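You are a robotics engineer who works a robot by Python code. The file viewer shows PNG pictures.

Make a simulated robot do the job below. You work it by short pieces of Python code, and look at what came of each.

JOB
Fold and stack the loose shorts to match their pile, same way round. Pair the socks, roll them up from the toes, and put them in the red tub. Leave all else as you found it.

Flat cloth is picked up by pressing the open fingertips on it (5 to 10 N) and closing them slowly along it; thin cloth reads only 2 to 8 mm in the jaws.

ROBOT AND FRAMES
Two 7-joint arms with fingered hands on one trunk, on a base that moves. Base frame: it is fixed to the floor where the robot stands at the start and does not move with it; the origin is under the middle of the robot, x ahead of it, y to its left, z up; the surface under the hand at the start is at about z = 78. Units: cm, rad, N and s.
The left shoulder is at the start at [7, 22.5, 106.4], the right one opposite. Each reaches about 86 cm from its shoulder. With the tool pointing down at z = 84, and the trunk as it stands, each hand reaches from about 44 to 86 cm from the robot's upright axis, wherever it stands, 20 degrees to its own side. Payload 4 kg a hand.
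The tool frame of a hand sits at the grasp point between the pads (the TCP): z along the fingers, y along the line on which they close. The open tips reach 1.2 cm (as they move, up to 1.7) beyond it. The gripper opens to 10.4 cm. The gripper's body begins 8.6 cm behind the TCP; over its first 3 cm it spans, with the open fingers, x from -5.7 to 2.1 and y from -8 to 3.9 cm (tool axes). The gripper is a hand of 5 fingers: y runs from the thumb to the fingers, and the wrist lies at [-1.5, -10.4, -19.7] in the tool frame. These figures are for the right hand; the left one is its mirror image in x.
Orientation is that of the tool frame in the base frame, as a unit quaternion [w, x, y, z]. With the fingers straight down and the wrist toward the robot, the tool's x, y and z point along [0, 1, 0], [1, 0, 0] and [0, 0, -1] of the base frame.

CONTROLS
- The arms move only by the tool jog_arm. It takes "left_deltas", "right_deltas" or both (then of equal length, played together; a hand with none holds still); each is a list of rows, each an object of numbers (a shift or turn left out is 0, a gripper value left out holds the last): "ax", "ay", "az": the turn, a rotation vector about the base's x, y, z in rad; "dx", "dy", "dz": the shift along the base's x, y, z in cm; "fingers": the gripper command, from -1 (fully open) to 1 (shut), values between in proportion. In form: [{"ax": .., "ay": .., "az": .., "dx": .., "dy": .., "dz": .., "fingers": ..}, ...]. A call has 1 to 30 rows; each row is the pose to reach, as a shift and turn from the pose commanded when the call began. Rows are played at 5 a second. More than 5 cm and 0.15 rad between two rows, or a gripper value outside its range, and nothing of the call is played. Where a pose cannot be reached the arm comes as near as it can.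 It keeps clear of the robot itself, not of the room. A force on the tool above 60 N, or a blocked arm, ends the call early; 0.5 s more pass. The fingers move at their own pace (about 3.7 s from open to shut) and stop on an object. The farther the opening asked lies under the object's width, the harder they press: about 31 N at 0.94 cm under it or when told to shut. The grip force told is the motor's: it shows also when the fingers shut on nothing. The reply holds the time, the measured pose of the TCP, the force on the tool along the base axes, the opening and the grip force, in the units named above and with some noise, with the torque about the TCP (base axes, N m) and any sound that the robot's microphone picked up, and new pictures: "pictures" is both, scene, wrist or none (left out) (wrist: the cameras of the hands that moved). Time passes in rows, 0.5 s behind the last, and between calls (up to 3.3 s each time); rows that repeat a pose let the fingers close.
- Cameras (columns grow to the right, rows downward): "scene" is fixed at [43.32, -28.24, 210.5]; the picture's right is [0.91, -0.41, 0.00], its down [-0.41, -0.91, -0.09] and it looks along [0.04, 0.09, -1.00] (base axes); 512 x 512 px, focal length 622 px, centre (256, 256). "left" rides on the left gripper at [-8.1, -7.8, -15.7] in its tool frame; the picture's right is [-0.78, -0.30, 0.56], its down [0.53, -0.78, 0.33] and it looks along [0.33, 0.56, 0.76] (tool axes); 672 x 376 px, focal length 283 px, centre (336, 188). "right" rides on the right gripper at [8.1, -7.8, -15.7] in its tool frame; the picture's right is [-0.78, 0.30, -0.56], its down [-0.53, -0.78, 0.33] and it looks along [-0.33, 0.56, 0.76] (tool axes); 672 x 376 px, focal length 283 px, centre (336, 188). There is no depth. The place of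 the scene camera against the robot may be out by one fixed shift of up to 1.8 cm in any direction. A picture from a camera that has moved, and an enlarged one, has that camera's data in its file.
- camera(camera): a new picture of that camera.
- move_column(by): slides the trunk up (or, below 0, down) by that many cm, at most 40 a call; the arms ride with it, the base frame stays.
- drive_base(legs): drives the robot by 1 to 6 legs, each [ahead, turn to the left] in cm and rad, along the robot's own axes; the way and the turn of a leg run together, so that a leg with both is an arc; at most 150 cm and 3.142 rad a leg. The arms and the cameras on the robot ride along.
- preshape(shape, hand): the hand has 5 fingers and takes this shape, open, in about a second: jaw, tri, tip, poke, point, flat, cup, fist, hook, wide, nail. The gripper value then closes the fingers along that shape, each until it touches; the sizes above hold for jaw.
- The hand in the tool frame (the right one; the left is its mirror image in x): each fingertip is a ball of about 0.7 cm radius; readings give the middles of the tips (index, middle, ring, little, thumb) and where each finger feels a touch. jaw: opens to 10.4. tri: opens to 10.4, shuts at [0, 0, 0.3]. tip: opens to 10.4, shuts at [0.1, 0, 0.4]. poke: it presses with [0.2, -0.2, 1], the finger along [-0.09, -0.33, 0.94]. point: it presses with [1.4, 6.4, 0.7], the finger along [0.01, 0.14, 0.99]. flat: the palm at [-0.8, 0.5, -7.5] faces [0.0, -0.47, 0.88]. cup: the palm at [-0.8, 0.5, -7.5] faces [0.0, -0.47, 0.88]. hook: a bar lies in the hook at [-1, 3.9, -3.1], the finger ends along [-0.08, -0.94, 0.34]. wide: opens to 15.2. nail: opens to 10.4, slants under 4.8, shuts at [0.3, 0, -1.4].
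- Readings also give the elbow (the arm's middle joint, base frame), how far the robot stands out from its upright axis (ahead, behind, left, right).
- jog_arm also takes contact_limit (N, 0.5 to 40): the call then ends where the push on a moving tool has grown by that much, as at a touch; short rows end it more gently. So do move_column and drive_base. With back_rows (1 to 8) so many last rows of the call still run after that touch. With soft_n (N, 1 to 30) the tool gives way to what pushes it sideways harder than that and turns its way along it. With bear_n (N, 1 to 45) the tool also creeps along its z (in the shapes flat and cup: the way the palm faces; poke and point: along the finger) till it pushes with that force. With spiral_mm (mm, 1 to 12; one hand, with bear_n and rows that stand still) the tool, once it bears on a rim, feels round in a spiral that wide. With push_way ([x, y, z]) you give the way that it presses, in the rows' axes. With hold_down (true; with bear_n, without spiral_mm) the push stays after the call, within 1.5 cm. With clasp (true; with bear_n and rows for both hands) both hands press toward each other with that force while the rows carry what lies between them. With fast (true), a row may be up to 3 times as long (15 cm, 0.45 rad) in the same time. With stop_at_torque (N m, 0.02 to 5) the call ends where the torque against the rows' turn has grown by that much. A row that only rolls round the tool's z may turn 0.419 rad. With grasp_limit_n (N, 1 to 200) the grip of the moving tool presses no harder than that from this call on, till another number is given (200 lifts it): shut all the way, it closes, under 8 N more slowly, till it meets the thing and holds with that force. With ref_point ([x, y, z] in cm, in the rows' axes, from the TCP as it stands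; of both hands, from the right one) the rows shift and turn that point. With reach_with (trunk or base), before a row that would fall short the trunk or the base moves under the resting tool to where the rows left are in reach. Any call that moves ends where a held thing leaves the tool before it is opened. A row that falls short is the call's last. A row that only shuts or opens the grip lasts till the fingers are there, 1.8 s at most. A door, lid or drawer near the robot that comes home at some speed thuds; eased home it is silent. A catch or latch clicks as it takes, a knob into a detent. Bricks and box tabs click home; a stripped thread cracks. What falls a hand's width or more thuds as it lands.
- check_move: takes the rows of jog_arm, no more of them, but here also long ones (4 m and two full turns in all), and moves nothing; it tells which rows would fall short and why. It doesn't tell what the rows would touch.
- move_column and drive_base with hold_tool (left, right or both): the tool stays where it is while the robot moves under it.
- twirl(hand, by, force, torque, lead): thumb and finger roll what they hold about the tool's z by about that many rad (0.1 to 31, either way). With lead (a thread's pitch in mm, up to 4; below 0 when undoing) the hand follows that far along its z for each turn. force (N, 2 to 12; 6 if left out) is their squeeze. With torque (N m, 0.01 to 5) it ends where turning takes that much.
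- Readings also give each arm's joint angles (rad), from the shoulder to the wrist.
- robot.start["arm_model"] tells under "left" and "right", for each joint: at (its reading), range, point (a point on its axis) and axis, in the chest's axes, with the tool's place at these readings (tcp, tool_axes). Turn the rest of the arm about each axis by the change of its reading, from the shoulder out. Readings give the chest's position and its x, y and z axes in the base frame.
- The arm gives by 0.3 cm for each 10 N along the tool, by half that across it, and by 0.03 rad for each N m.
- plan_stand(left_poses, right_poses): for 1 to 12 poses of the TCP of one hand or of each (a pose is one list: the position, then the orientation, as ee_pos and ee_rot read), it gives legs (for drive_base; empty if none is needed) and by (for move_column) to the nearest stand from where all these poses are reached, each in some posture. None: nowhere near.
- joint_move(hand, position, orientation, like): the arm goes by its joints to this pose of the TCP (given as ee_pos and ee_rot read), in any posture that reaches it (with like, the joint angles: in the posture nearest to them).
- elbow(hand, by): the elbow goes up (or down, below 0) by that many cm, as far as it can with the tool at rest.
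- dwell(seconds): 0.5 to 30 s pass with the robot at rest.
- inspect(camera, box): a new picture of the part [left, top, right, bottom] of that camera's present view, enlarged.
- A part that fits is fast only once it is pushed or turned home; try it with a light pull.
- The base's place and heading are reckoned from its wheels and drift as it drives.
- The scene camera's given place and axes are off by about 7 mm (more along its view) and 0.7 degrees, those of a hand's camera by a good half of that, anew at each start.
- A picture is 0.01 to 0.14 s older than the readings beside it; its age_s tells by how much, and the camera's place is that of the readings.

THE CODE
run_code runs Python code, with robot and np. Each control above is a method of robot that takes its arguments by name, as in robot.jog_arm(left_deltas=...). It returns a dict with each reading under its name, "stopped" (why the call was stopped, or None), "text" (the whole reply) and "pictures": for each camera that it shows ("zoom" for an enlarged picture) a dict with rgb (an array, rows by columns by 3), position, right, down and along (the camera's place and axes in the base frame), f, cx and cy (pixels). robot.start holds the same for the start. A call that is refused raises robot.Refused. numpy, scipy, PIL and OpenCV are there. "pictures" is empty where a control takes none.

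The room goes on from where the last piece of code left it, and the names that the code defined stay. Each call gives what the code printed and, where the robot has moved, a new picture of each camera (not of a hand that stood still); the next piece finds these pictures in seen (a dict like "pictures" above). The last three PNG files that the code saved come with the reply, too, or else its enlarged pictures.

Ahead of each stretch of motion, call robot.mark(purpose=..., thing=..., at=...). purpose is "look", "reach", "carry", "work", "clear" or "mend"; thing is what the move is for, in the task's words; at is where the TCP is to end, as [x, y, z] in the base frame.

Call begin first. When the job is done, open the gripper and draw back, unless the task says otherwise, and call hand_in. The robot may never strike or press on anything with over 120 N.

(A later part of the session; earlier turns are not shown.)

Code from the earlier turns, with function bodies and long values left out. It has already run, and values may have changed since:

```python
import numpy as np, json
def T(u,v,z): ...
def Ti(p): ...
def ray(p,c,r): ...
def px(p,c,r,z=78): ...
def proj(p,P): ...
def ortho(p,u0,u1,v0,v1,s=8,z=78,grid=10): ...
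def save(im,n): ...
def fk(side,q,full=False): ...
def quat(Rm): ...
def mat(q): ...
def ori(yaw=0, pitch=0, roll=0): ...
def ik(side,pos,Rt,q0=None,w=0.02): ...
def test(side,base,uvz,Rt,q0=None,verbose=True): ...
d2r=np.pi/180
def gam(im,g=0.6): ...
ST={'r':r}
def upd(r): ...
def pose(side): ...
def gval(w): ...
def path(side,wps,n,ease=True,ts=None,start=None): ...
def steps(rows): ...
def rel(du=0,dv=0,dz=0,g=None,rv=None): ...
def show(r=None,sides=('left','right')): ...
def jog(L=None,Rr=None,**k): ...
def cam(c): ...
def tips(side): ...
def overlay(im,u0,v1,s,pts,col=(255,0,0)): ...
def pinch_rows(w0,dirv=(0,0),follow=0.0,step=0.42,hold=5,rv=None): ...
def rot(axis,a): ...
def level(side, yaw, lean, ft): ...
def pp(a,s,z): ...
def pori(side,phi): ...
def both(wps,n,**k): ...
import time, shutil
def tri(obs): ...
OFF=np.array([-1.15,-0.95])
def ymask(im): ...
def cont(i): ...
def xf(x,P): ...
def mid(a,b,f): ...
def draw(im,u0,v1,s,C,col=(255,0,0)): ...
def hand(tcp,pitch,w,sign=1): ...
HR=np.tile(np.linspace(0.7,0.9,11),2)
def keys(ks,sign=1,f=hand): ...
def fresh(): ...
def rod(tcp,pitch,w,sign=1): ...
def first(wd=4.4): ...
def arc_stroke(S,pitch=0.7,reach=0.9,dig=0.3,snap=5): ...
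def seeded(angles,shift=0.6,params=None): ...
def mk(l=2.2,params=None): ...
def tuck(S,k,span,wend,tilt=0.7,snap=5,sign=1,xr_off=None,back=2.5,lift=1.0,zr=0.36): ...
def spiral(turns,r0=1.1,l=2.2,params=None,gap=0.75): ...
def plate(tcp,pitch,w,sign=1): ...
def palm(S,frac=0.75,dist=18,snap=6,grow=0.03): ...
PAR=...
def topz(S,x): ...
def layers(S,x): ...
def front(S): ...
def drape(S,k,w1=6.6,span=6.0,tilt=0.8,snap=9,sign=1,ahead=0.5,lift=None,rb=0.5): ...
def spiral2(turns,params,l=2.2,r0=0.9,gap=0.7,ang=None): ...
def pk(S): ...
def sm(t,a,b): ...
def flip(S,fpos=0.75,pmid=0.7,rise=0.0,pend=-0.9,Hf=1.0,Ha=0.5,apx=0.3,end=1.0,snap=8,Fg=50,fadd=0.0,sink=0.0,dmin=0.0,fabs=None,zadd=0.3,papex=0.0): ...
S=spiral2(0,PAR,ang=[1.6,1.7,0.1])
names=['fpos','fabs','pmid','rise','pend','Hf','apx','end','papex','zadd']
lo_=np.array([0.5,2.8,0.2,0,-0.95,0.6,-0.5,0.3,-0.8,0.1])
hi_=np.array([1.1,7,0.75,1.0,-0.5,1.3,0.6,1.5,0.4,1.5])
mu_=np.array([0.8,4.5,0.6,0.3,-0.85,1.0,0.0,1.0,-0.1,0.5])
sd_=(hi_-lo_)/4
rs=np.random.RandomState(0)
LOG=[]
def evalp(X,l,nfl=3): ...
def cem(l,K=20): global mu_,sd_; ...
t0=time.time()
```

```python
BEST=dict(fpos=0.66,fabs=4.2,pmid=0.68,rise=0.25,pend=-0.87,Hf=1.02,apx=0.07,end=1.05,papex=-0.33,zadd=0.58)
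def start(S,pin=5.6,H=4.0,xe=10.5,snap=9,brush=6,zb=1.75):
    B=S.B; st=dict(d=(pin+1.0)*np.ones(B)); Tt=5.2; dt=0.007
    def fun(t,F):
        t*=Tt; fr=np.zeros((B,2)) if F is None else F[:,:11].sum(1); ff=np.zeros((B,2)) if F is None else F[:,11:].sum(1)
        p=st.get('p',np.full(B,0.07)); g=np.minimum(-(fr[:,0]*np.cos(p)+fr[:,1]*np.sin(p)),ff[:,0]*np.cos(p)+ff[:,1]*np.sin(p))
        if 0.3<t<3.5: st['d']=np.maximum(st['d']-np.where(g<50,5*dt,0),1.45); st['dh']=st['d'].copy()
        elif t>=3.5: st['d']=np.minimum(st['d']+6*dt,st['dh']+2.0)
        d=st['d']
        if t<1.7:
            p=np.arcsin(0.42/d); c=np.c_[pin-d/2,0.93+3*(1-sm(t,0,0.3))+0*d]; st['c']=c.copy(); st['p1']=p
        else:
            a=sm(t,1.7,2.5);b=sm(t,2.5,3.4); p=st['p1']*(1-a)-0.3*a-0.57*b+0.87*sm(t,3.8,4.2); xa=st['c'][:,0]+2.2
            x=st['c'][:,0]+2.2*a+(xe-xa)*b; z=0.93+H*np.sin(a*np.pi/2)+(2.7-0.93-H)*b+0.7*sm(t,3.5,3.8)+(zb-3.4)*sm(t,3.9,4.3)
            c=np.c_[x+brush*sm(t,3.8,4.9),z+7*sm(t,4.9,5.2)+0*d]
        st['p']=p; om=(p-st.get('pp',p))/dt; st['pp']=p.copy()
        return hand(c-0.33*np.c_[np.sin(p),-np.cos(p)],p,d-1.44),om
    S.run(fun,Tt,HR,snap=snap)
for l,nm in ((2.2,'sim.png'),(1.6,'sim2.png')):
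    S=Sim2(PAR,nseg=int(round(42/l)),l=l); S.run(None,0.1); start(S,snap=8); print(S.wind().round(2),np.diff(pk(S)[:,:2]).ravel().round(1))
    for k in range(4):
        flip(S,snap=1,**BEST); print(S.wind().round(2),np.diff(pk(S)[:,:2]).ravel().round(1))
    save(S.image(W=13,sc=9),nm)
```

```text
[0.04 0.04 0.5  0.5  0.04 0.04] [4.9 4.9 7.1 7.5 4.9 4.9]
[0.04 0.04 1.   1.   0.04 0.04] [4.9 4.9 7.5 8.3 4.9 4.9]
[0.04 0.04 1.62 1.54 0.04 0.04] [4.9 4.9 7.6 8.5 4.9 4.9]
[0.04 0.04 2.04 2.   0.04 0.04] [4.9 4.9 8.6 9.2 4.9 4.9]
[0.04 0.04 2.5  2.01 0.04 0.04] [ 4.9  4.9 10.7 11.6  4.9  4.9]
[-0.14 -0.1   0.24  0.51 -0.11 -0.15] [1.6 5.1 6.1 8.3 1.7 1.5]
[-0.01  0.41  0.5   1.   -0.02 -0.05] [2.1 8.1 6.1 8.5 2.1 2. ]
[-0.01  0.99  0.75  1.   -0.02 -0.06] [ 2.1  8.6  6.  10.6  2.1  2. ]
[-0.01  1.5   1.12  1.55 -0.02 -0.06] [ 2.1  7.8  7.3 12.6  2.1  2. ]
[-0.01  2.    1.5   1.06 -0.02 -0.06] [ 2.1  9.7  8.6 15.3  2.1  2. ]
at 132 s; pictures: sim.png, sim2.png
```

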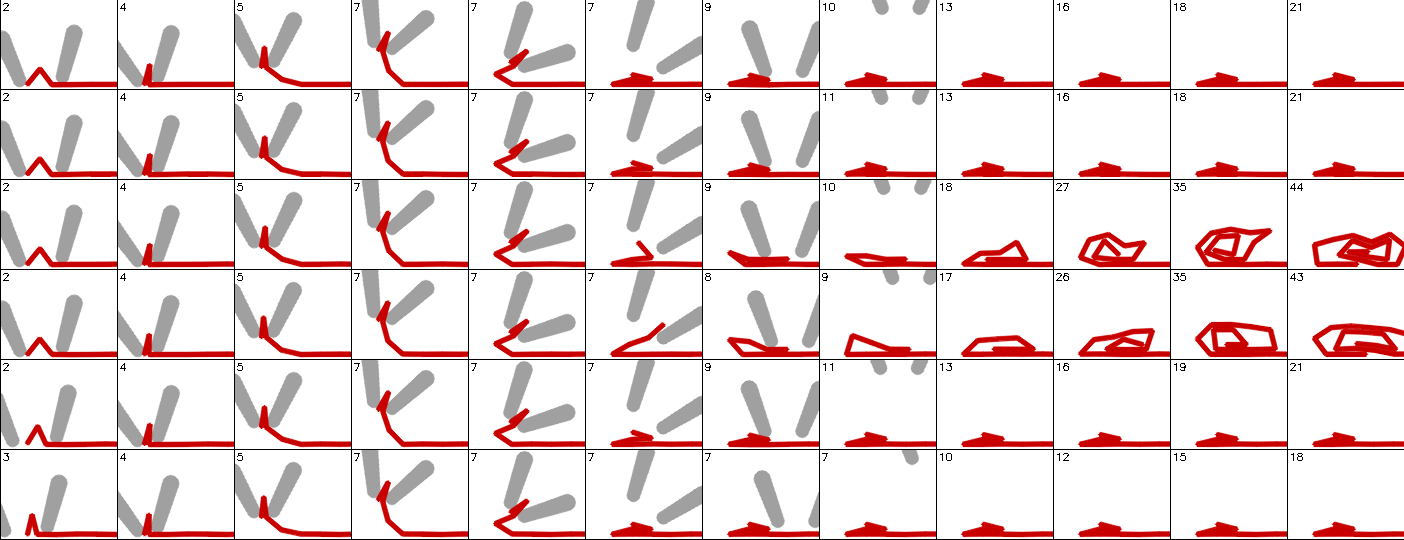

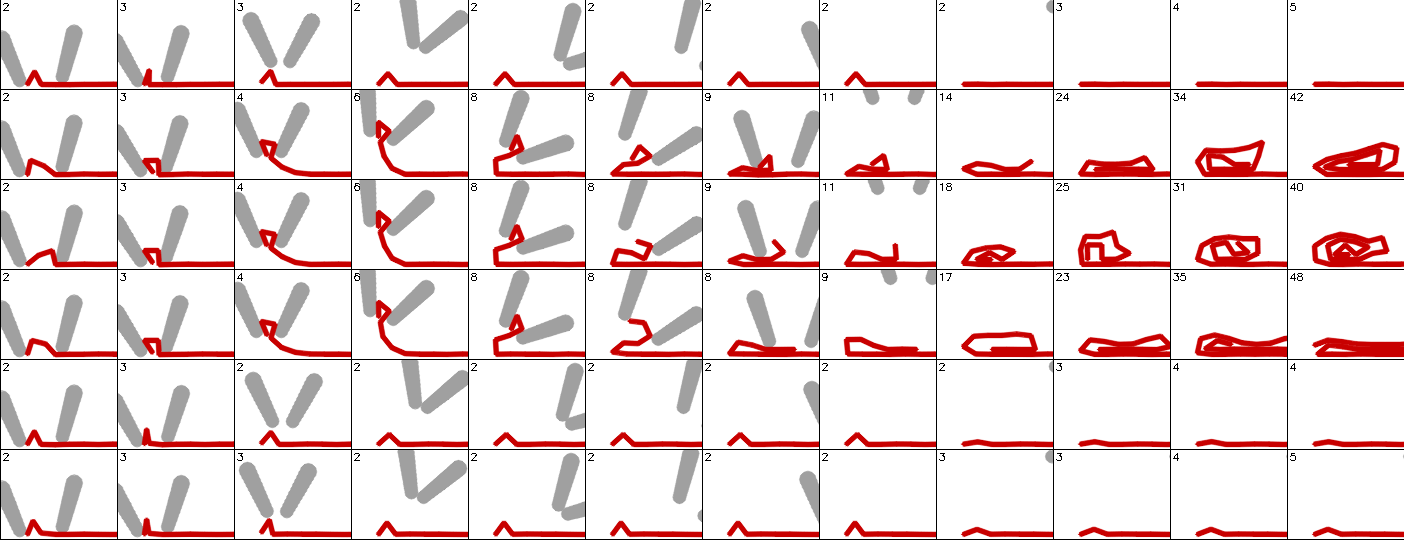

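```python
def strokeposes(p,yaw,w=6):
    d=np.array([np.cos(yaw),np.sin(yaw)]); p=np.array(p)
    return [((*(p+d*1.5),79.6),ori(yaw,0.68)),((*(p+d*w),85),ori(yaw,-0.33)),((*(p+d*2*w),81.2),ori(yaw,-0.87))]
sets={'toe':((40,2),-53*d2r),'mid':((46,-6),-53*d2r),'heel':((51,-13),-20*d2r),'leg':((58,-14.5),0)}
for side in ('left','right'):
    for n,(p,yaw) in sets.items():
        ps_=[list(T(*a))+quat(b) for a,b in strokeposes(p,yaw)]
        print(side,n,robot.plan_stand(**{side+'_poses':ps_})['text'].replace('\n',' '))
ql=ST['r']['left_joint angles']
for base in [(4.8,-0.4,-3*d2r,112.3),(0,0,20*d2r,122)]:
  for n,(p,yaw) in sets.items():
    q=ql
    for a,b in strokeposes(p,yaw): q,_=test('left',base,np.round(a,1),b,q)
```

```text
left toe legs: [[0.0, -1.571], [7.5, 0.0], [0.0, 1.571]] by: 0.0
left mid legs: [[0.0, -0.464], [16.77, 0.0], [0.0, 0.464]] by: 0.0
left heel legs: [[0.0, -0.321], [23.72, 0.0], [0.0, 0.321]] by: 0.0
left leg legs: [[0.0, -0.321], [23.72, 0.0], [0.0, 0.321]] by: 0.0
right toe legs: [[0.0, -1.571], [-15.0, 0.0], [0.0, 1.571]] by: 0.0
right mid legs: [[0.0, -1.571], [-7.5, 0.0], [0.0, 1.571]] by: 0.0
right heel legs: [[7.5, 0.0]] by: -10.0
right leg legs: [[22.5, 0.0]] by: 0.0
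left (4.8, -0.4, -0.05235987755982989, 112.3) [40.9  0.8 79.6] err 0.00 q [ 0.58  1.   -1.53  2.31  2.35  0.52 -1.6 ] elbow [25. 48. 96.] reach 29
left (4.8, -0.4, -0.05235987755982989, 112.3) [43.6 -2.8 85. ] err 0.00 q [ 2.15  0.11 -2.35  2.05  1.54 -0.53  0.98] elbow [ 41.  23. 129.] reach 37
left (4.8, -0.4, -0.05235987755982989, 112.3) [47.2 -7.6 81.2] err 0.00 q [ 1.76 -0.2  -2.21  1.23  2.12 -1.23  0.33] elbow [ 44.  12. 117.] reach 55
left (4.8, -0.4, -0.05235987755982989, 112.3) [46.9 -7.2 79.6] err 0.00 q [-0.13  0.17 -0.49  2.11  0.63 -0.68 -0.51] elbow [11. 27. 80.] reach 35
left (4.8, -0.4, -0.05235987755982989, 112.3) [ 49.6 -10.8  85. ] err 0.00 q [ 0.81 -0.07 -0.85  1.66  0.59 -1.87  0.21] elbow [37. 17. 91.] reach 46
left (4.8, -0.4, -0.05235987755982989, 112.3) [ 53.2 -15.6  81.2] err 2.01 q [ 1.36 -0.35 -1.57  0.67  1.43 -1.64  0.16] elbow [ 42.   7. 106.] reach 62
left (4.8, -0.4, -0.05235987755982989, 112.3) [ 52.4 -13.5  79.6] err 0.00 q [ 0.2   0.07 -1.03  1.86 -0.77 -0.97  0.95] elbow [21. 22. 80.] reach 41
left (4.8, -0.4, -0.05235987755982989, 112.3) [ 56.6 -15.1  85. ] err 0.00 q [ 0.81 -0.35 -0.62  1.29  0.11 -1.84  0.45] elbow [36.  8. 93.] reach 54
left (4.8, -0.4, -0.05235987755982989, 112.3) [ 62.3 -17.1  81.2] err 6.09 q [ 1.4  -0.35 -1.57  0.38  1.55 -1.53  0.45] elbow [ 42.   7. 107.] reach 64
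left (4.8, -0.4, -0.05235987755982989, 112.3) [ 59.5 -14.5  79.6] err 0.00 q [ 0.28 -0.21 -0.91  1.5  -1.04 -1.12  1.13] elbow [23. 13. 82.] reach 50
left (4.8, -0.4, -0.05235987755982989, 112.3) [ 64.  -14.5  85. ] err 0.00 q [ 1.03 -0.35 -0.62  0.92  0.16 -1.7   0.75] elbow [39.  8. 98.] reach 59
left (4.8, -0.4, -0.05235987755982989, 112.3) [ 70.  -14.5  81.2] err 8.54 q [ 1.42 -0.35 -1.58  0.16  1.62 -1.46  0.59] elbow [ 42.   7. 108.] reach 64
left (0, 0, 0.3490658503988659, 122) [40.9  0.8 79.6] err 0.00 q [ 0.38  0.4  -1.17  1.67  1.39 -0.23 -0.92] elbow [ 7. 38. 93.] reach 46
left (0, 0, 0.3490658503988659, 122) [43.6 -2.8 85. ] err 0.00 q [ 1.02 -0.11 -1.43  1.4   0.94 -1.35  0.18] elbow [ 27.  28. 105.] reach 52
left (0, 0, 0.3490658503988659, 122) [47.2 -7.6 81.2] err 8.99 q [ 1.1  -0.35 -1.57  0.97  1.12 -1.5   0.09] elbow [ 29.  20. 108.] reach 59
left (0, 0, 0.3490658503988659, 122) [46.9 -7.2 79.6] err 0.00 q [ 0.42  0.09 -1.12  1.39  1.27 -0.28 -0.89] elbow [12. 29. 92.] reach 52
left (0, 0, 0.3490658503988659, 122) [ 49.6 -10.8  85. ] err 2.24 q [ 1.17 -0.35 -1.57  1.01  1.14 -1.13  0.12] elbow [ 30.  21. 110.] reach 58
left (0, 0, 0.3490658503988659, 122) [ 53.2 -15.6  81.2] err 16.93 q [ 1.13 -0.35 -1.57  0.98  1.14 -1.36  0.1 ] elbow [ 29.  20. 109.] reach 58
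left (0, 0, 0.3490658503988659, 122) [ 52.4 -13.5  79.6] err 0.00 q [ 0.16 -0.35 -0.95  1.13 -1.05 -0.34  1.03] elbow [ 9. 14. 92.] reach 56
left (0, 0, 0.3490658503988659, 122) [ 56.6 -15.1  85. ] err 8.26 q [ 1.18 -0.35 -1.57  0.98  0.97 -1.08  0.73] elbow [ 30.  21. 110.] reach 58
left (0, 0, 0.3490658503988659, 122) [ 62.3 -17.1  81.2] err 21.11 q [ 1.2  -0.35 -1.57  0.8   1.3  -1.22  0.54] elbow [ 30.  21. 111.] reach 60
left (0, 0, 0.3490658503988659, 122) [ 59.5 -14.5  79.6] err 4.94 q [ 0.66 -0.35 -1.57  0.93 -0.75 -0.93  1.7 ] elbow [21. 17. 98.] reach 59
left (0, 0, 0.3490658503988659, 122) [ 64.  -14.5  85. ] err 12.05 q [ 1.22 -0.35 -1.57  0.87  0.95 -1.05  1.  ] elbow [ 30.  21. 111.] reach 60
left (0, 0, 0.3490658503988659, 122) [ 70.  -14.5  81.2] err 23.07 q [ 1.24 -0.35 -1.57  0.66  1.38 -1.14  0.75] elbow [ 30.  21. 112.] reach 62
at 132 s; pictures: scene
```

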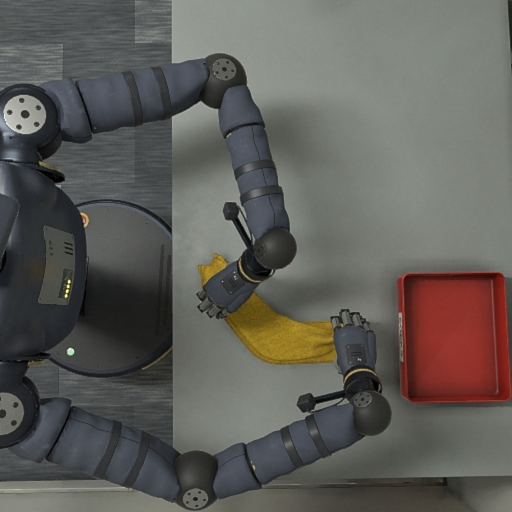

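```python
base=(4.8,-0.4,-3*d2r,112.3)
for p,yaw in [((47,20),-85),((48,14),-80),((50,12),-55),((52,10),-35)]:
    q=np.array([1.1,0.4,-1.3,1.8,1.3,-1.2,-0.3])
    for a,b in strokeposes(p,yaw*d2r)[::-1]: q,_=test('left',base,np.round(a,1),b,q)
    ps_=[list(T(*a))+quat(b) for a,b in strokeposes(p,yaw*d2r)]; print('   ',robot.plan_stand(left_poses=ps_)['text'].replace('\n',' '))
print(ST['r']['left_fingertips'])
```

```text
left (4.8, -0.4, -0.05235987755982989, 112.3) [48.   8.  81.2] err 0.00 q [ 1.35  0.37 -1.63  1.74  1.34 -1.7  -0.05] elbow [ 44.  30. 105.] reach 44
left (4.8, -0.4, -0.05235987755982989, 112.3) [47.5 14.  85. ] err 0.00 q [ 1.28  0.92 -1.4   2.06  1.48 -1.3  -0.31] elbow [ 35.  46. 106.] reach 36
left (4.8, -0.4, -0.05235987755982989, 112.3) [47.1 18.5 79.6] err 0.00 q [ 0.12  1.04 -0.44  1.71  2.38 -1.05 -1.65] elbow [18. 49. 95.] reach 45
    legs: [] by: 0.0
left (4.8, -0.4, -0.05235987755982989, 112.3) [50.1  2.2 81.2] err 0.00 q [ 1.3   0.18 -1.54  1.49  1.3  -1.75 -0.03] elbow [ 45.  24. 104.] reach 50
left (4.8, -0.4, -0.05235987755982989, 112.3) [49.   8.1 85. ] err 0.00 q [ 1.2   0.71 -1.29  1.98  1.37 -1.4  -0.14] elbow [ 39.  41. 103.] reach 39
left (4.8, -0.4, -0.05235987755982989, 112.3) [48.3 12.5 79.6] err 0.00 q [ 0.17  0.96 -0.53  1.82  2.25 -0.83 -1.5 ] elbow [19. 48. 93.] reach 42
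    legs: [] by: 0.0
left (4.8, -0.4, -0.05235987755982989, 112.3) [56.9  2.2 81.2] err 0.00 q [ 1.35  0.11 -1.53  1.07  1.39 -1.7   0.07] elbow [ 45.  22. 105.] reach 57
left (4.8, -0.4, -0.05235987755982989, 112.3) [53.4  7.1 85. ] err 0.00 q [ 1.25  0.66 -1.33  1.86  1.26 -1.37  0.25] elbow [ 40.  39. 104.] reach 41
left (4.8, -0.4, -0.05235987755982989, 112.3) [50.9 10.8 79.6] err 0.00 q [ 0.59  1.18 -1.27  2.04  1.04  0.13 -0.08] elbow [ 23.  51. 101.] reach 37
    legs: [[7.5, 0.0]] by: 0.0
left (4.8, -0.4, -0.05235987755982989, 112.3) [61.8  3.1 81.2] err 0.00 q [ 1.36  0.01 -1.48  0.69  1.4  -1.69  0.12] elbow [ 45.  19. 106.] reach 62
left (4.8, -0.4, -0.05235987755982989, 112.3) [56.9  6.6 85. ] err 0.00 q [ 1.26  0.6  -1.32  1.76  1.17 -1.41  0.56] elbow [ 41.  37. 104.] reach 44
left (4.8, -0.4, -0.05235987755982989, 112.3) [53.2  9.1 79.6] err 0.00 q [ 0.14  0.91 -0.78  2.15 -0.33 -0.4   1.09] elbow [19. 47. 91.] reach 34
    legs: [[15.0, 0.0]] by: 0.0
[[-0.61, 4.46, 0.33], [1.14, 4.43, 0.47], [2.82, 4.53, 0.01], [4.25, 4.43, -1.32], [-0.02, -4.46, 0.24]]
at 132 s; pictures: scene
```

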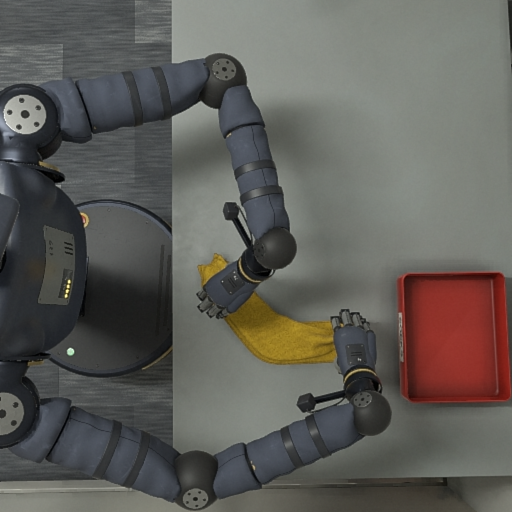

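```python
yaw=-53*d2r; d=np.array([np.cos(yaw),np.sin(yaw)]); nx=np.array([-d[1],d[0]])
tcp=np.array([39.9,1.9])+d*(3.55-1.2)-nx*0.2
robot.mark(purpose='reach',thing='the toes of the paired socks',at=list(T(*tcp,79.3)))
L=path('left',[((*(tcp+[0.4,-0.6]),84),ori(yaw-0.3,0.04),5.8),((*tcp,80.6),ori(yaw,0.06),5.7)],15,ts=[0,0.78,1])
c=robot.check_move(left_deltas=L)['text']; print(steps(L),c[:200])
if c.startswith('every'):
    r=jog(L); print(tips('left').round(2))
    pl=cam('left')
    save(overlay(gam(ortho(pl,30,55,-12,10,32,z=78.4,grid=5),0.8),30,10,32,tips('left')),'o_left.png')
```

```text
(np.float64(1.02), np.float64(0.132)) every row is in reach
left fingertips at the last pose, as now bent (base frame): [[37.9, -21.4, 80.4], [39.5, -21.0, 80.5], [41.2, -20.7, 80.9], [42.6, -20.3, 82.2], [36.5, -12.6, 80.0]]
t 135.4 stopped None chest [  4.8  -0.4 112.3] hd -3.0
left [ 4.115e+01 -5.000e-02  8.060e+01] y [ 0.6  -0.8   0.06] z [ 0.04 -0.04 -1.  ] F [ 0.8 -0.2  2.2] w 5.69 grip 0.0 elbow [36. 41. 98.] q [1.004, 0.731, -1.504, 2.361, 0.552, -1.129, 0.822]
[[42.91 -3.29 80.4 ]
 [44.19 -2.21 80.43]
 [45.67 -1.39 80.75]
 [46.73 -0.5  81.99]
 [38.9   2.89 80.06]]
at 135 s; pictures: scene, left, o_left.png
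```

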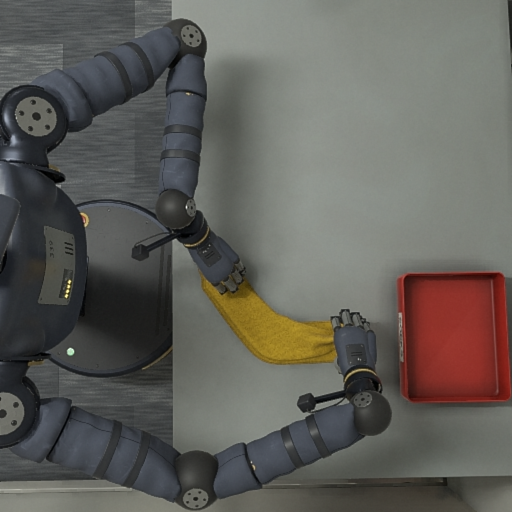

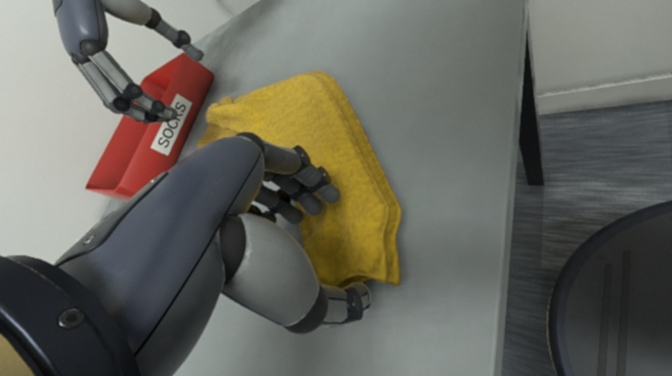

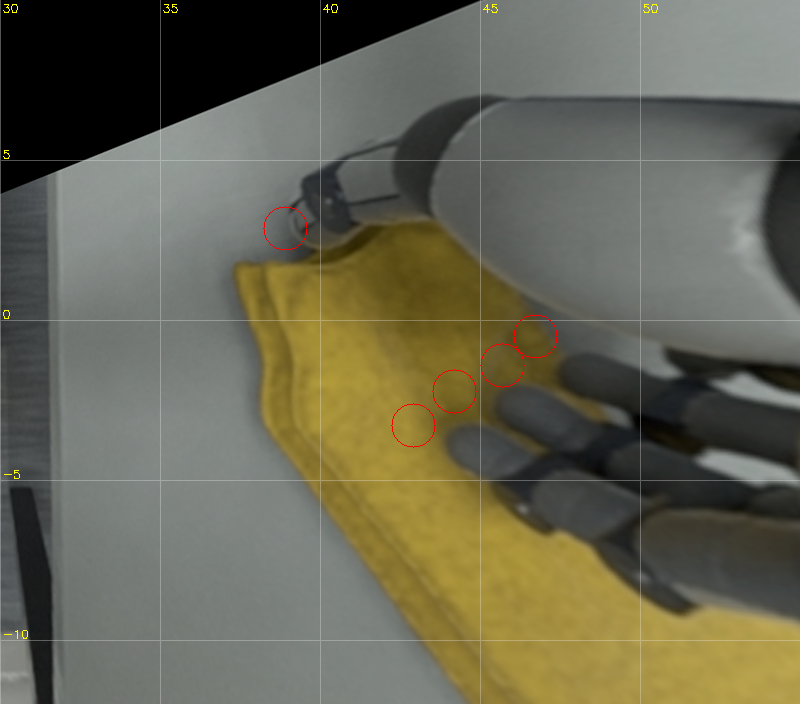

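```python
rows=[rel(0.15,0,-0.5),rel(0.2,0,-1.0)]+[rel(0.2,0,-1.1)]*6
r=jog(rows,bear_n=6); print(tips('left').round(2),r['left_torque'],[l for l in r['text'].split('\n') if 'ouch' in l])
z=robot.inspect(camera='left', box=[240,150,440,340])['pictures']['zoom']; save(gam(z['rgb'],0.8),'z1.png')
```

```text
t 137.4 stopped None chest [  4.8  -0.4 112.3] hd -3.0
left [41.33 -0.14 79.38] y [ 0.6  -0.8   0.06] z [ 0.04 -0.04 -1.  ] F [-0.6  0.3  4.4] w 5.69 grip 0.1 elbow [36. 41. 98.] q [0.979, 0.73, -1.517, 2.334, 0.522, -1.103, 0.812]
  | left_mean force: [-0.29, 0.48, 2.12]
  | left_touch: [-, -, -, -, [-0.44, -4.14, 1.11]]
  | right_mean force: [0.46, 1.13, 0.1]
[[43.08 -3.39 79.18]
 [44.37 -2.32 79.22]
 [45.85 -1.5  79.54]
 [46.91 -0.61 80.78]
 [39.1   2.8  78.84]] [0.09, -0.06, 0.04] ['left_touch: [-, -, -, -, [-0.44, -4.14, 1.11]]']
at 137 s; pictures: scene, left, z1.png
```

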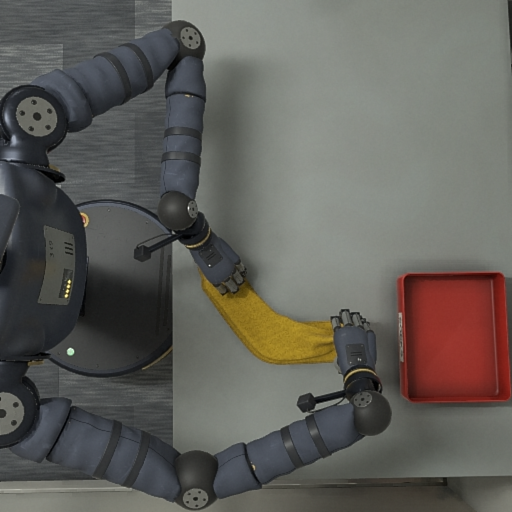

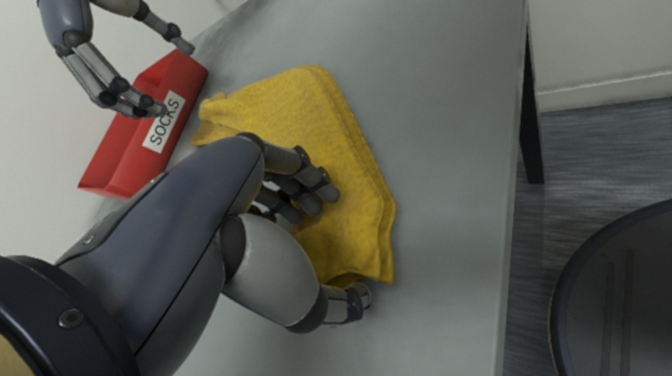

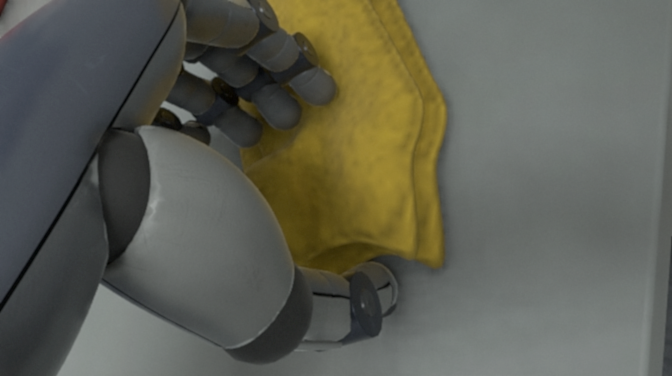

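```python
def prow(yaw,dp,ds=0,dz=0,w=None,dn=0):
    d=np.array([np.cos(yaw),np.sin(yaw)]); n=np.array([-d[1],d[0]]); s=d*ds+n*dn
    return rel(s[0],s[1],dz,None if w is None else gval(w),(-n[0]*dp,-n[1]*dp,0))
rows=[prow(yaw,-0.028,0,-0.1)]*3
ws=list(np.arange(5.2,1.3,-0.48))+[0]*4
for i,w in enumerate(ws): rows.append(prow(yaw,-0.028+0.06*min(1,(i/9))**2,0,-0.1,w))
r=jog(rows,bear_n=6,grasp_limit_n=10); print(tips('left').round(2))
z=robot.inspect(camera='left', box=[240,150,440,340])['pictures']['zoom']; save(gam(z['rgb'],0.8),'z1.png')
zs=robot.inspect(camera='scene', box=[180,230,300,350])['pictures']['zoom']; save(zs['rgb'],'z2.png')
```

```text
t 141.5 stopped None chest [  4.8  -0.4 112.3] hd -3.0
left [41.38 -0.24 79.28] y [ 0.6  -0.79  0.09] z [ 0.06 -0.07 -1.  ] F [-0.7 -0.4  6.6] w 1.4 grip 9.9 elbow [35. 41. 98.] q [0.949, 0.745, -1.511, 2.34, 0.469, -1.07, 0.819]
  | left_mean force: [-0.55, -0.47, 6.82]
  | right_mean force: [0.14, 1.56, -0.66]
[[41.63 -1.54 79.01]
 [43.04 -0.61 79.14]
 [44.13  0.64 79.24]
 [45.48  1.49 80.57]
 [40.97  0.22 79.16]]
at 142 s; pictures: scene, left, z1.png, z2.png
```

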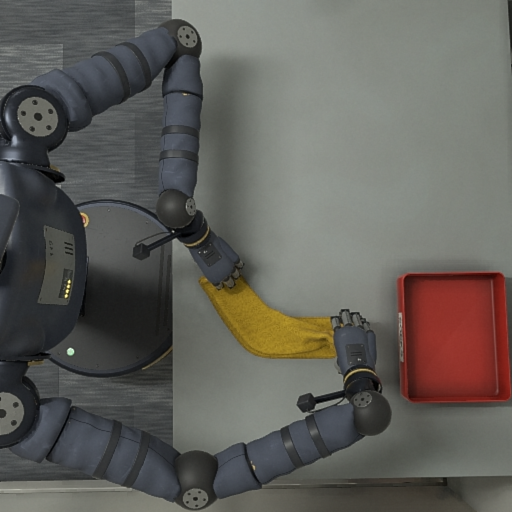

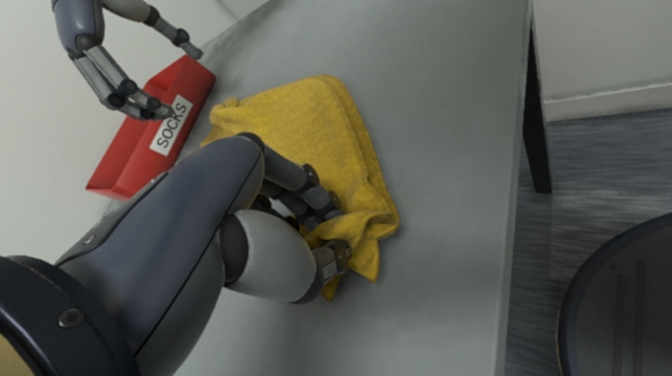

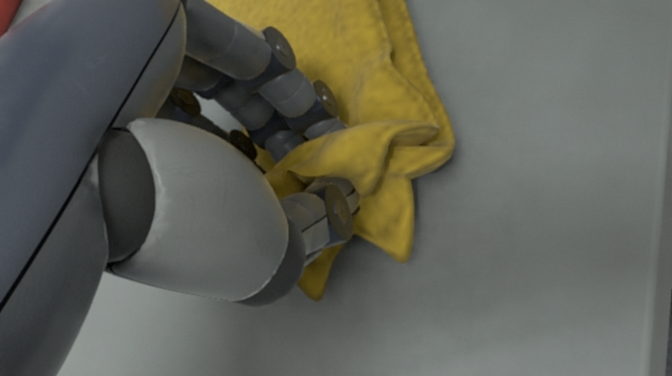

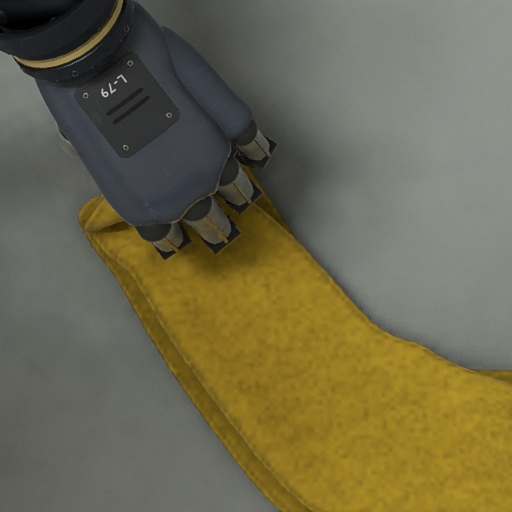

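```python
robot.mark(purpose='work',thing='the paired socks, first turn of the roll at the toes',at=list(T(46,16,81)))
L=path('left',[((41.3,0.6,81.5),ori(yaw-0.03,0.09),None),((42,6,83),ori(yaw-0.2,0.09),None)],8,ts=[0,0.35,1])
r=jog(L)
z=robot.inspect(camera='left', box=[240,150,440,340])['pictures']['zoom']; save(gam(z['rgb'],0.8),'z1.png')
```

```text
t 143.6 stopped None chest [  4.8  -0.4 112.3] hd -3.0
left [41.91  6.09 82.77] y [ 0.43 -0.9   0.09] z [ 0.04 -0.08 -1.  ] F [-0.1 -0.5  1.2] w 1.17 grip 10.1 elbow [ 31.  48. 104.] q [1.107, 1.026, -1.506, 2.382, 0.899, -0.817, 0.401]
at 144 s; pictures: scene, left, z1.png
```

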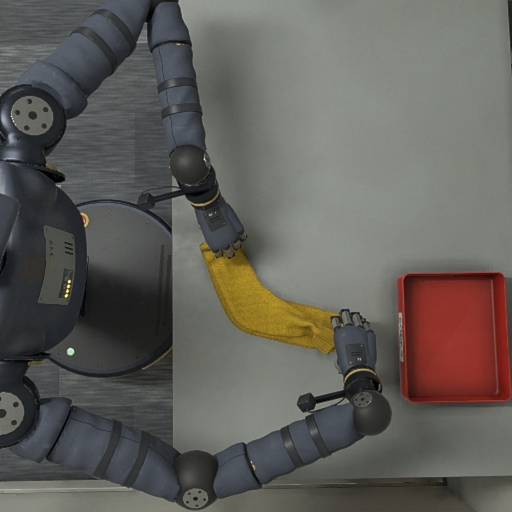

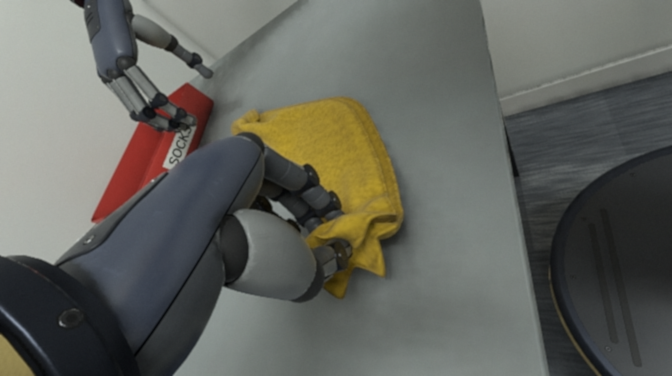

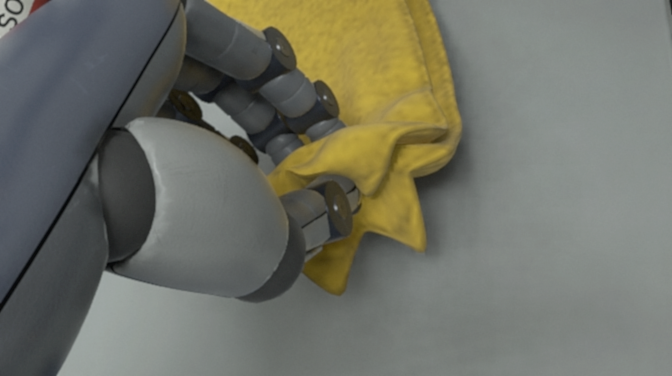

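```python
L=path('left',[((44,14,83),ori(-76*d2r,0.09),None),((47,22,83.2),ori(-84*d2r,0.05),None)],11)
c=robot.check_move(left_deltas=L)['text']; print(steps(L),c[:100])
r=jog(L)
def sview(u0,u1,v0,v1,z_=78.6,s=22,name='o_scene.png'):
    ps=cam('scene'); uv=np.array([proj(ps,T(u-OFF[0],v-OFF[1],z_)) for u in (u0,u1) for v in (v0,v1)])
    b=[max(0,int(uv[:,0].min())),max(0,int(uv[:,1].min())),min(512,int(uv[:,0].max())+1),min(512,int(uv[:,1].max())+1)]
    z=dict(robot.inspect(camera='scene',box=b)['pictures']['zoom']); z['position']=z['position']+T(OFF[0],OFF[1],0)
    im=ortho(z,u0,u1,v0,v1,s,z=z_,grid=5); save(im,name); return z
sview(35,75,-15,30,s=18)
```

```text
(np.float64(1.89), np.float64(0.043)) every row is in reach
left fingertips at the last pose, as now bent (base frame): [[51.0, -0.1, 82.9
t 146.2 stopped None chest [  4.8  -0.4 112.3] hd -3.0
left [47.1  22.04 83.17] y [ 0.1  -0.99  0.05] z [ 0.01 -0.05 -1.  ] F [ 0.3 -0.1  0.6] w 1.17 grip 9.7 elbow [ 24.  53. 109.] q [1.225, 1.33, -1.504, 2.009, 1.955, -0.888, -0.983]
at 146 s; pictures: scene, left, o_scene.png
```

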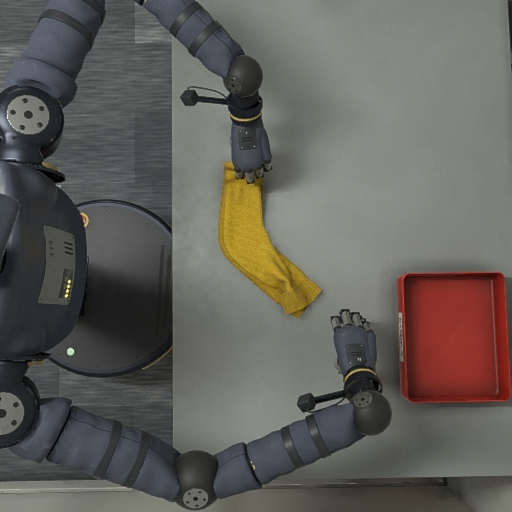

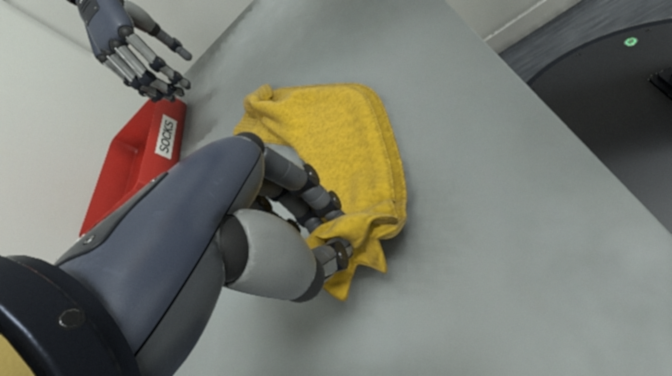

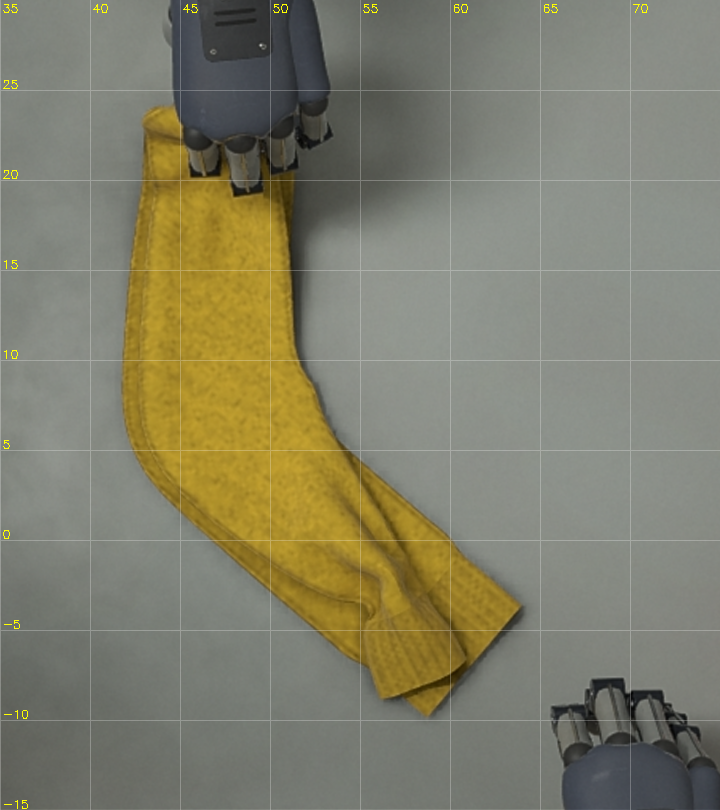

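```python
yaw=-89*d2r
L=path('left',[((47.1,19.3,83.3),ori(yaw,-0.45),None),((47.1,15.6,81.0),ori(yaw,-0.87),None)],12,ts=[0,0.5,1])
c=robot.check_move(left_deltas=L)['text']; print(steps(L),c[:100])
r=jog(L)
z=robot.inspect(camera='left', box=[240,130,480,350])['pictures']['zoom']; save(gam(z['rgb'],0.8),'z1.png')
sview(35,65,-10,30,s=20)
pr=cam('right'); print(proj(pr,T(47,17,80)))
```

```text
(np.float64(0.84), np.float64(0.098)) every row is in reach
left fingertips at the last pose, as now bent (base frame): [[48.5, -5.3, 79.9
t 149.2 stopped None chest [  4.8  -0.5 112.2] hd -3.0
left [47.06 15.53 81.04] y [ 0.02 -0.64 -0.77] z [-0.02  0.77 -0.64] F [ 0.2  0.5 -0.9] w 1.09 grip 9.8 elbow [ 42.  37. 108.] q [1.443, 0.586, -1.754, 1.92, 1.353, -1.595, -0.129]
[278.1733224  -35.25369763]
at 150 s; pictures: scene, left, z1.png, o_scene.png
```

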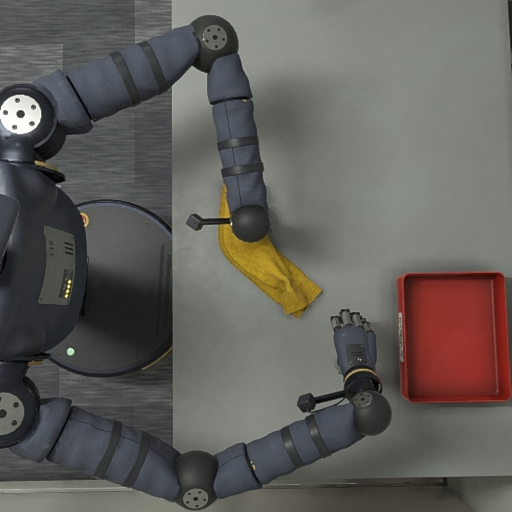

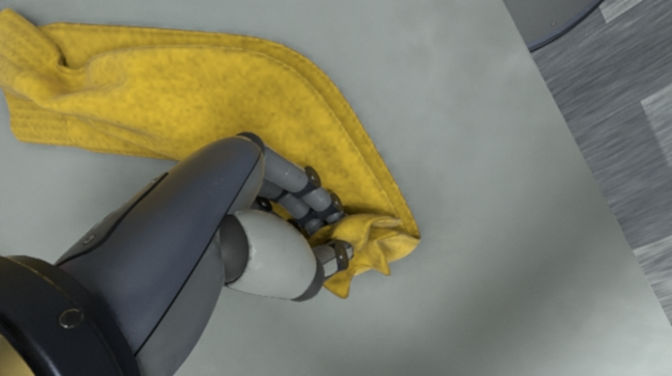

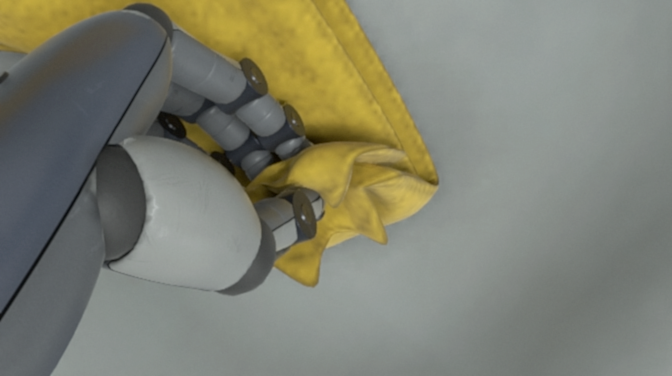

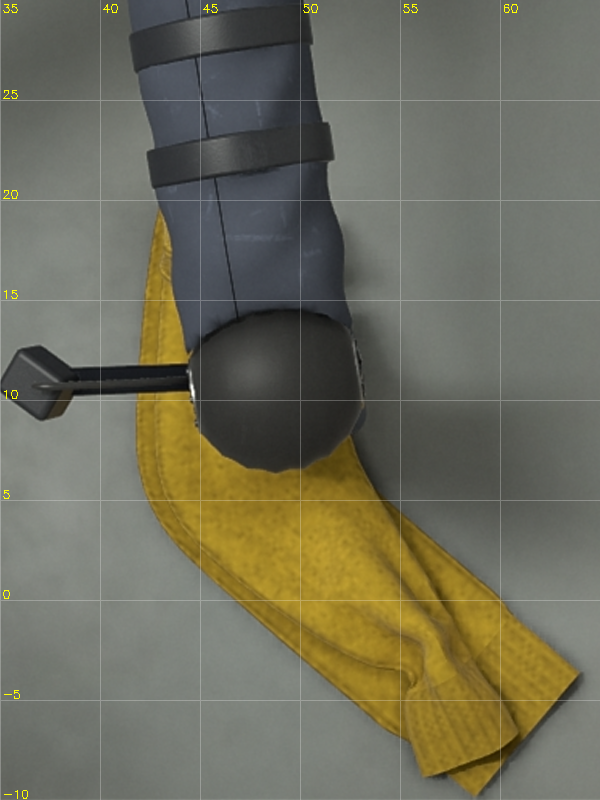

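```python
L=path('left',[((47.1,15.2,81.6),ori(yaw,-0.87),3.0),((47.1,12.0,81.6),ori(yaw,-0.7),3.2),((47.1,8.5,81.6),ori(yaw,-0.45),3.2),((47.1,9,86.5),ori(yaw,-0.2),3.6),((47,18,87),ori(yaw,0.3),4.2),((47,24.5,84),ori(yaw,0.6),4.4)],28,ts=[0,0.17,0.32,0.47,0.6,0.8,1],ease=False)
c=robot.check_move(left_deltas=L)['text']; print(steps(L),c[:100])
if c.startswith('every'):
    r=jog(L)
    pl=cam('left'); uv=proj(pl,T(47,16,79.5)); print(uv)
    b=[int(max(0,uv[0]-110)),int(max(0,uv[1]-90)),int(min(672,uv[0]+130)),int(min(376,uv[1]+90))]
    z=robot.inspect(camera='left', box=b)['pictures']['zoom']; save(gam(z['rgb'],0.8),'z1.png')
    sview(35,65,-10,30,s=20)
```

```text
(np.float64(2.05), np.float64(0.098)) every row is in reach
left fingertips at the last pose, as now bent (base frame): [[51.9, 2.4, 84.3]
t 155.6 stopped None chest [  4.8  -0.4 112.4] hd -3.0
left [47.01 24.59 83.98] y [ 0.02 -0.82  0.57] z [ 0.01 -0.56 -0.83] F [ 0.9 -1.5  1.2] w 4.17 grip 0.0 elbow [ 21.  53. 107.] q [0.819, 1.372, -1.262, 1.689, 2.779, -1.077, -1.873]
[373.35646148 215.96290067]
at 156 s; pictures: scene, left, z1.png, o_scene.png
```

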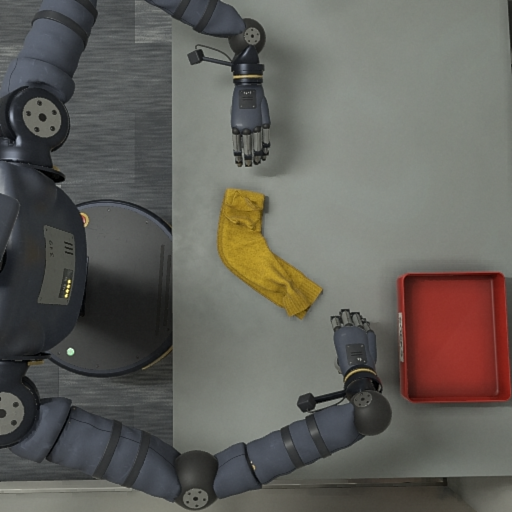

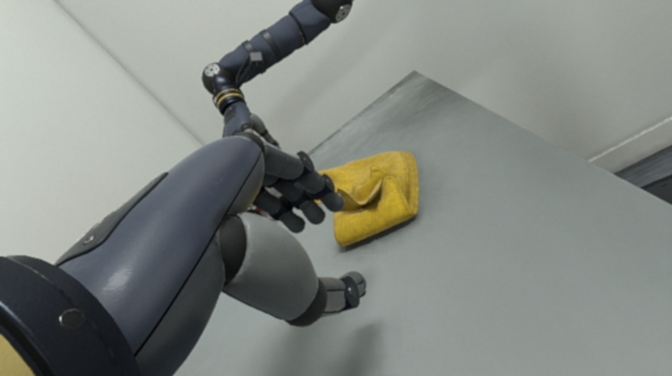

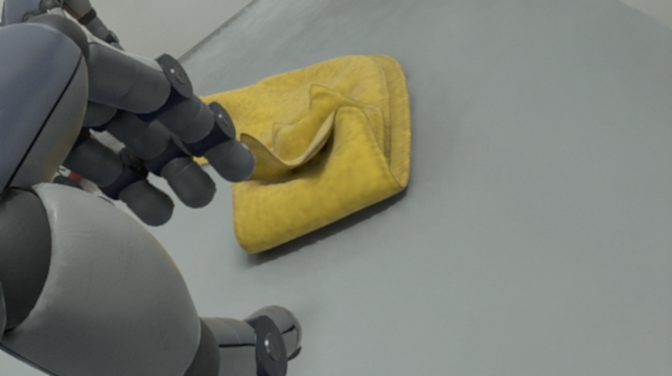

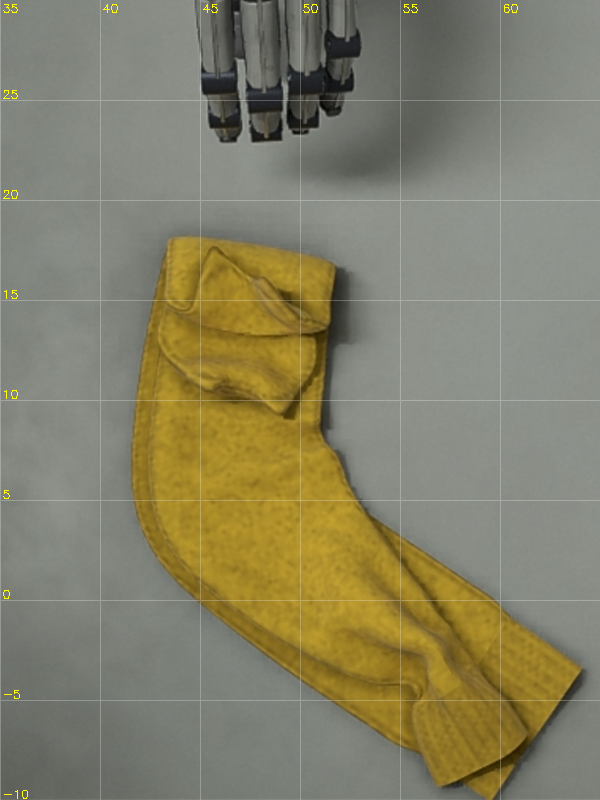

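```python
zs=sview(40,55,6,21,s=50)
def hgt(cam_,c,r_,u,v,z0=78.6):
    # height of a point seen at (u,v) in the scene map and at (c,r) in a hand picture
    ps=zs; a=ps['position']; b=T(u,v,z0)-a; b/=np.linalg.norm(b); d_=ray(cam_,c,r_); d_/=np.linalg.norm(d_)
    A=np.zeros((3,3));bb=np.zeros(3)
    for o_,dd in ((a,b),(cam_['position'],d_)):
        M=np.eye(3)-np.outer(dd,dd);A+=M;bb+=M@o_
    P=np.linalg.solve(A,bb); return np.round(Ti(P),2),round(np.linalg.norm(np.cross(P-a,b))*2,2)
print(hgt(z,243,248,51.7,16.8),hgt(z,403,187,43.4,18.2),hgt(z,338,108,44,14.5),hgt(z,243,135,47.8,16),hgt(z,335,112,45.7,17.6),hgt(z,311,86,45,10.6))
zz=robot.inspect(camera='left', box=[325,160,435,255])['pictures']['zoom']; save(gam(zz['rgb'],0.8),'z1.png')
print(Ti(zz['position']))
```

```text
(array([51.67, 16.67, 79.18]), np.float64(0.05)) (array([43.29, 18.16, 78.66]), np.float64(0.24)) (array([44.15, 13.97, 81.56]), np.float64(0.03)) (array([48.07, 15.13, 83.57]), np.float64(0.4)) (array([44.84, 16.59, 82.52]), np.float64(2.02)) (array([45.26, 10.15, 81.88]), np.float64(0.29))
[38.52369539 39.79810791 92.64      ]
at 156 s; pictures: o_scene.png, z1.png
```

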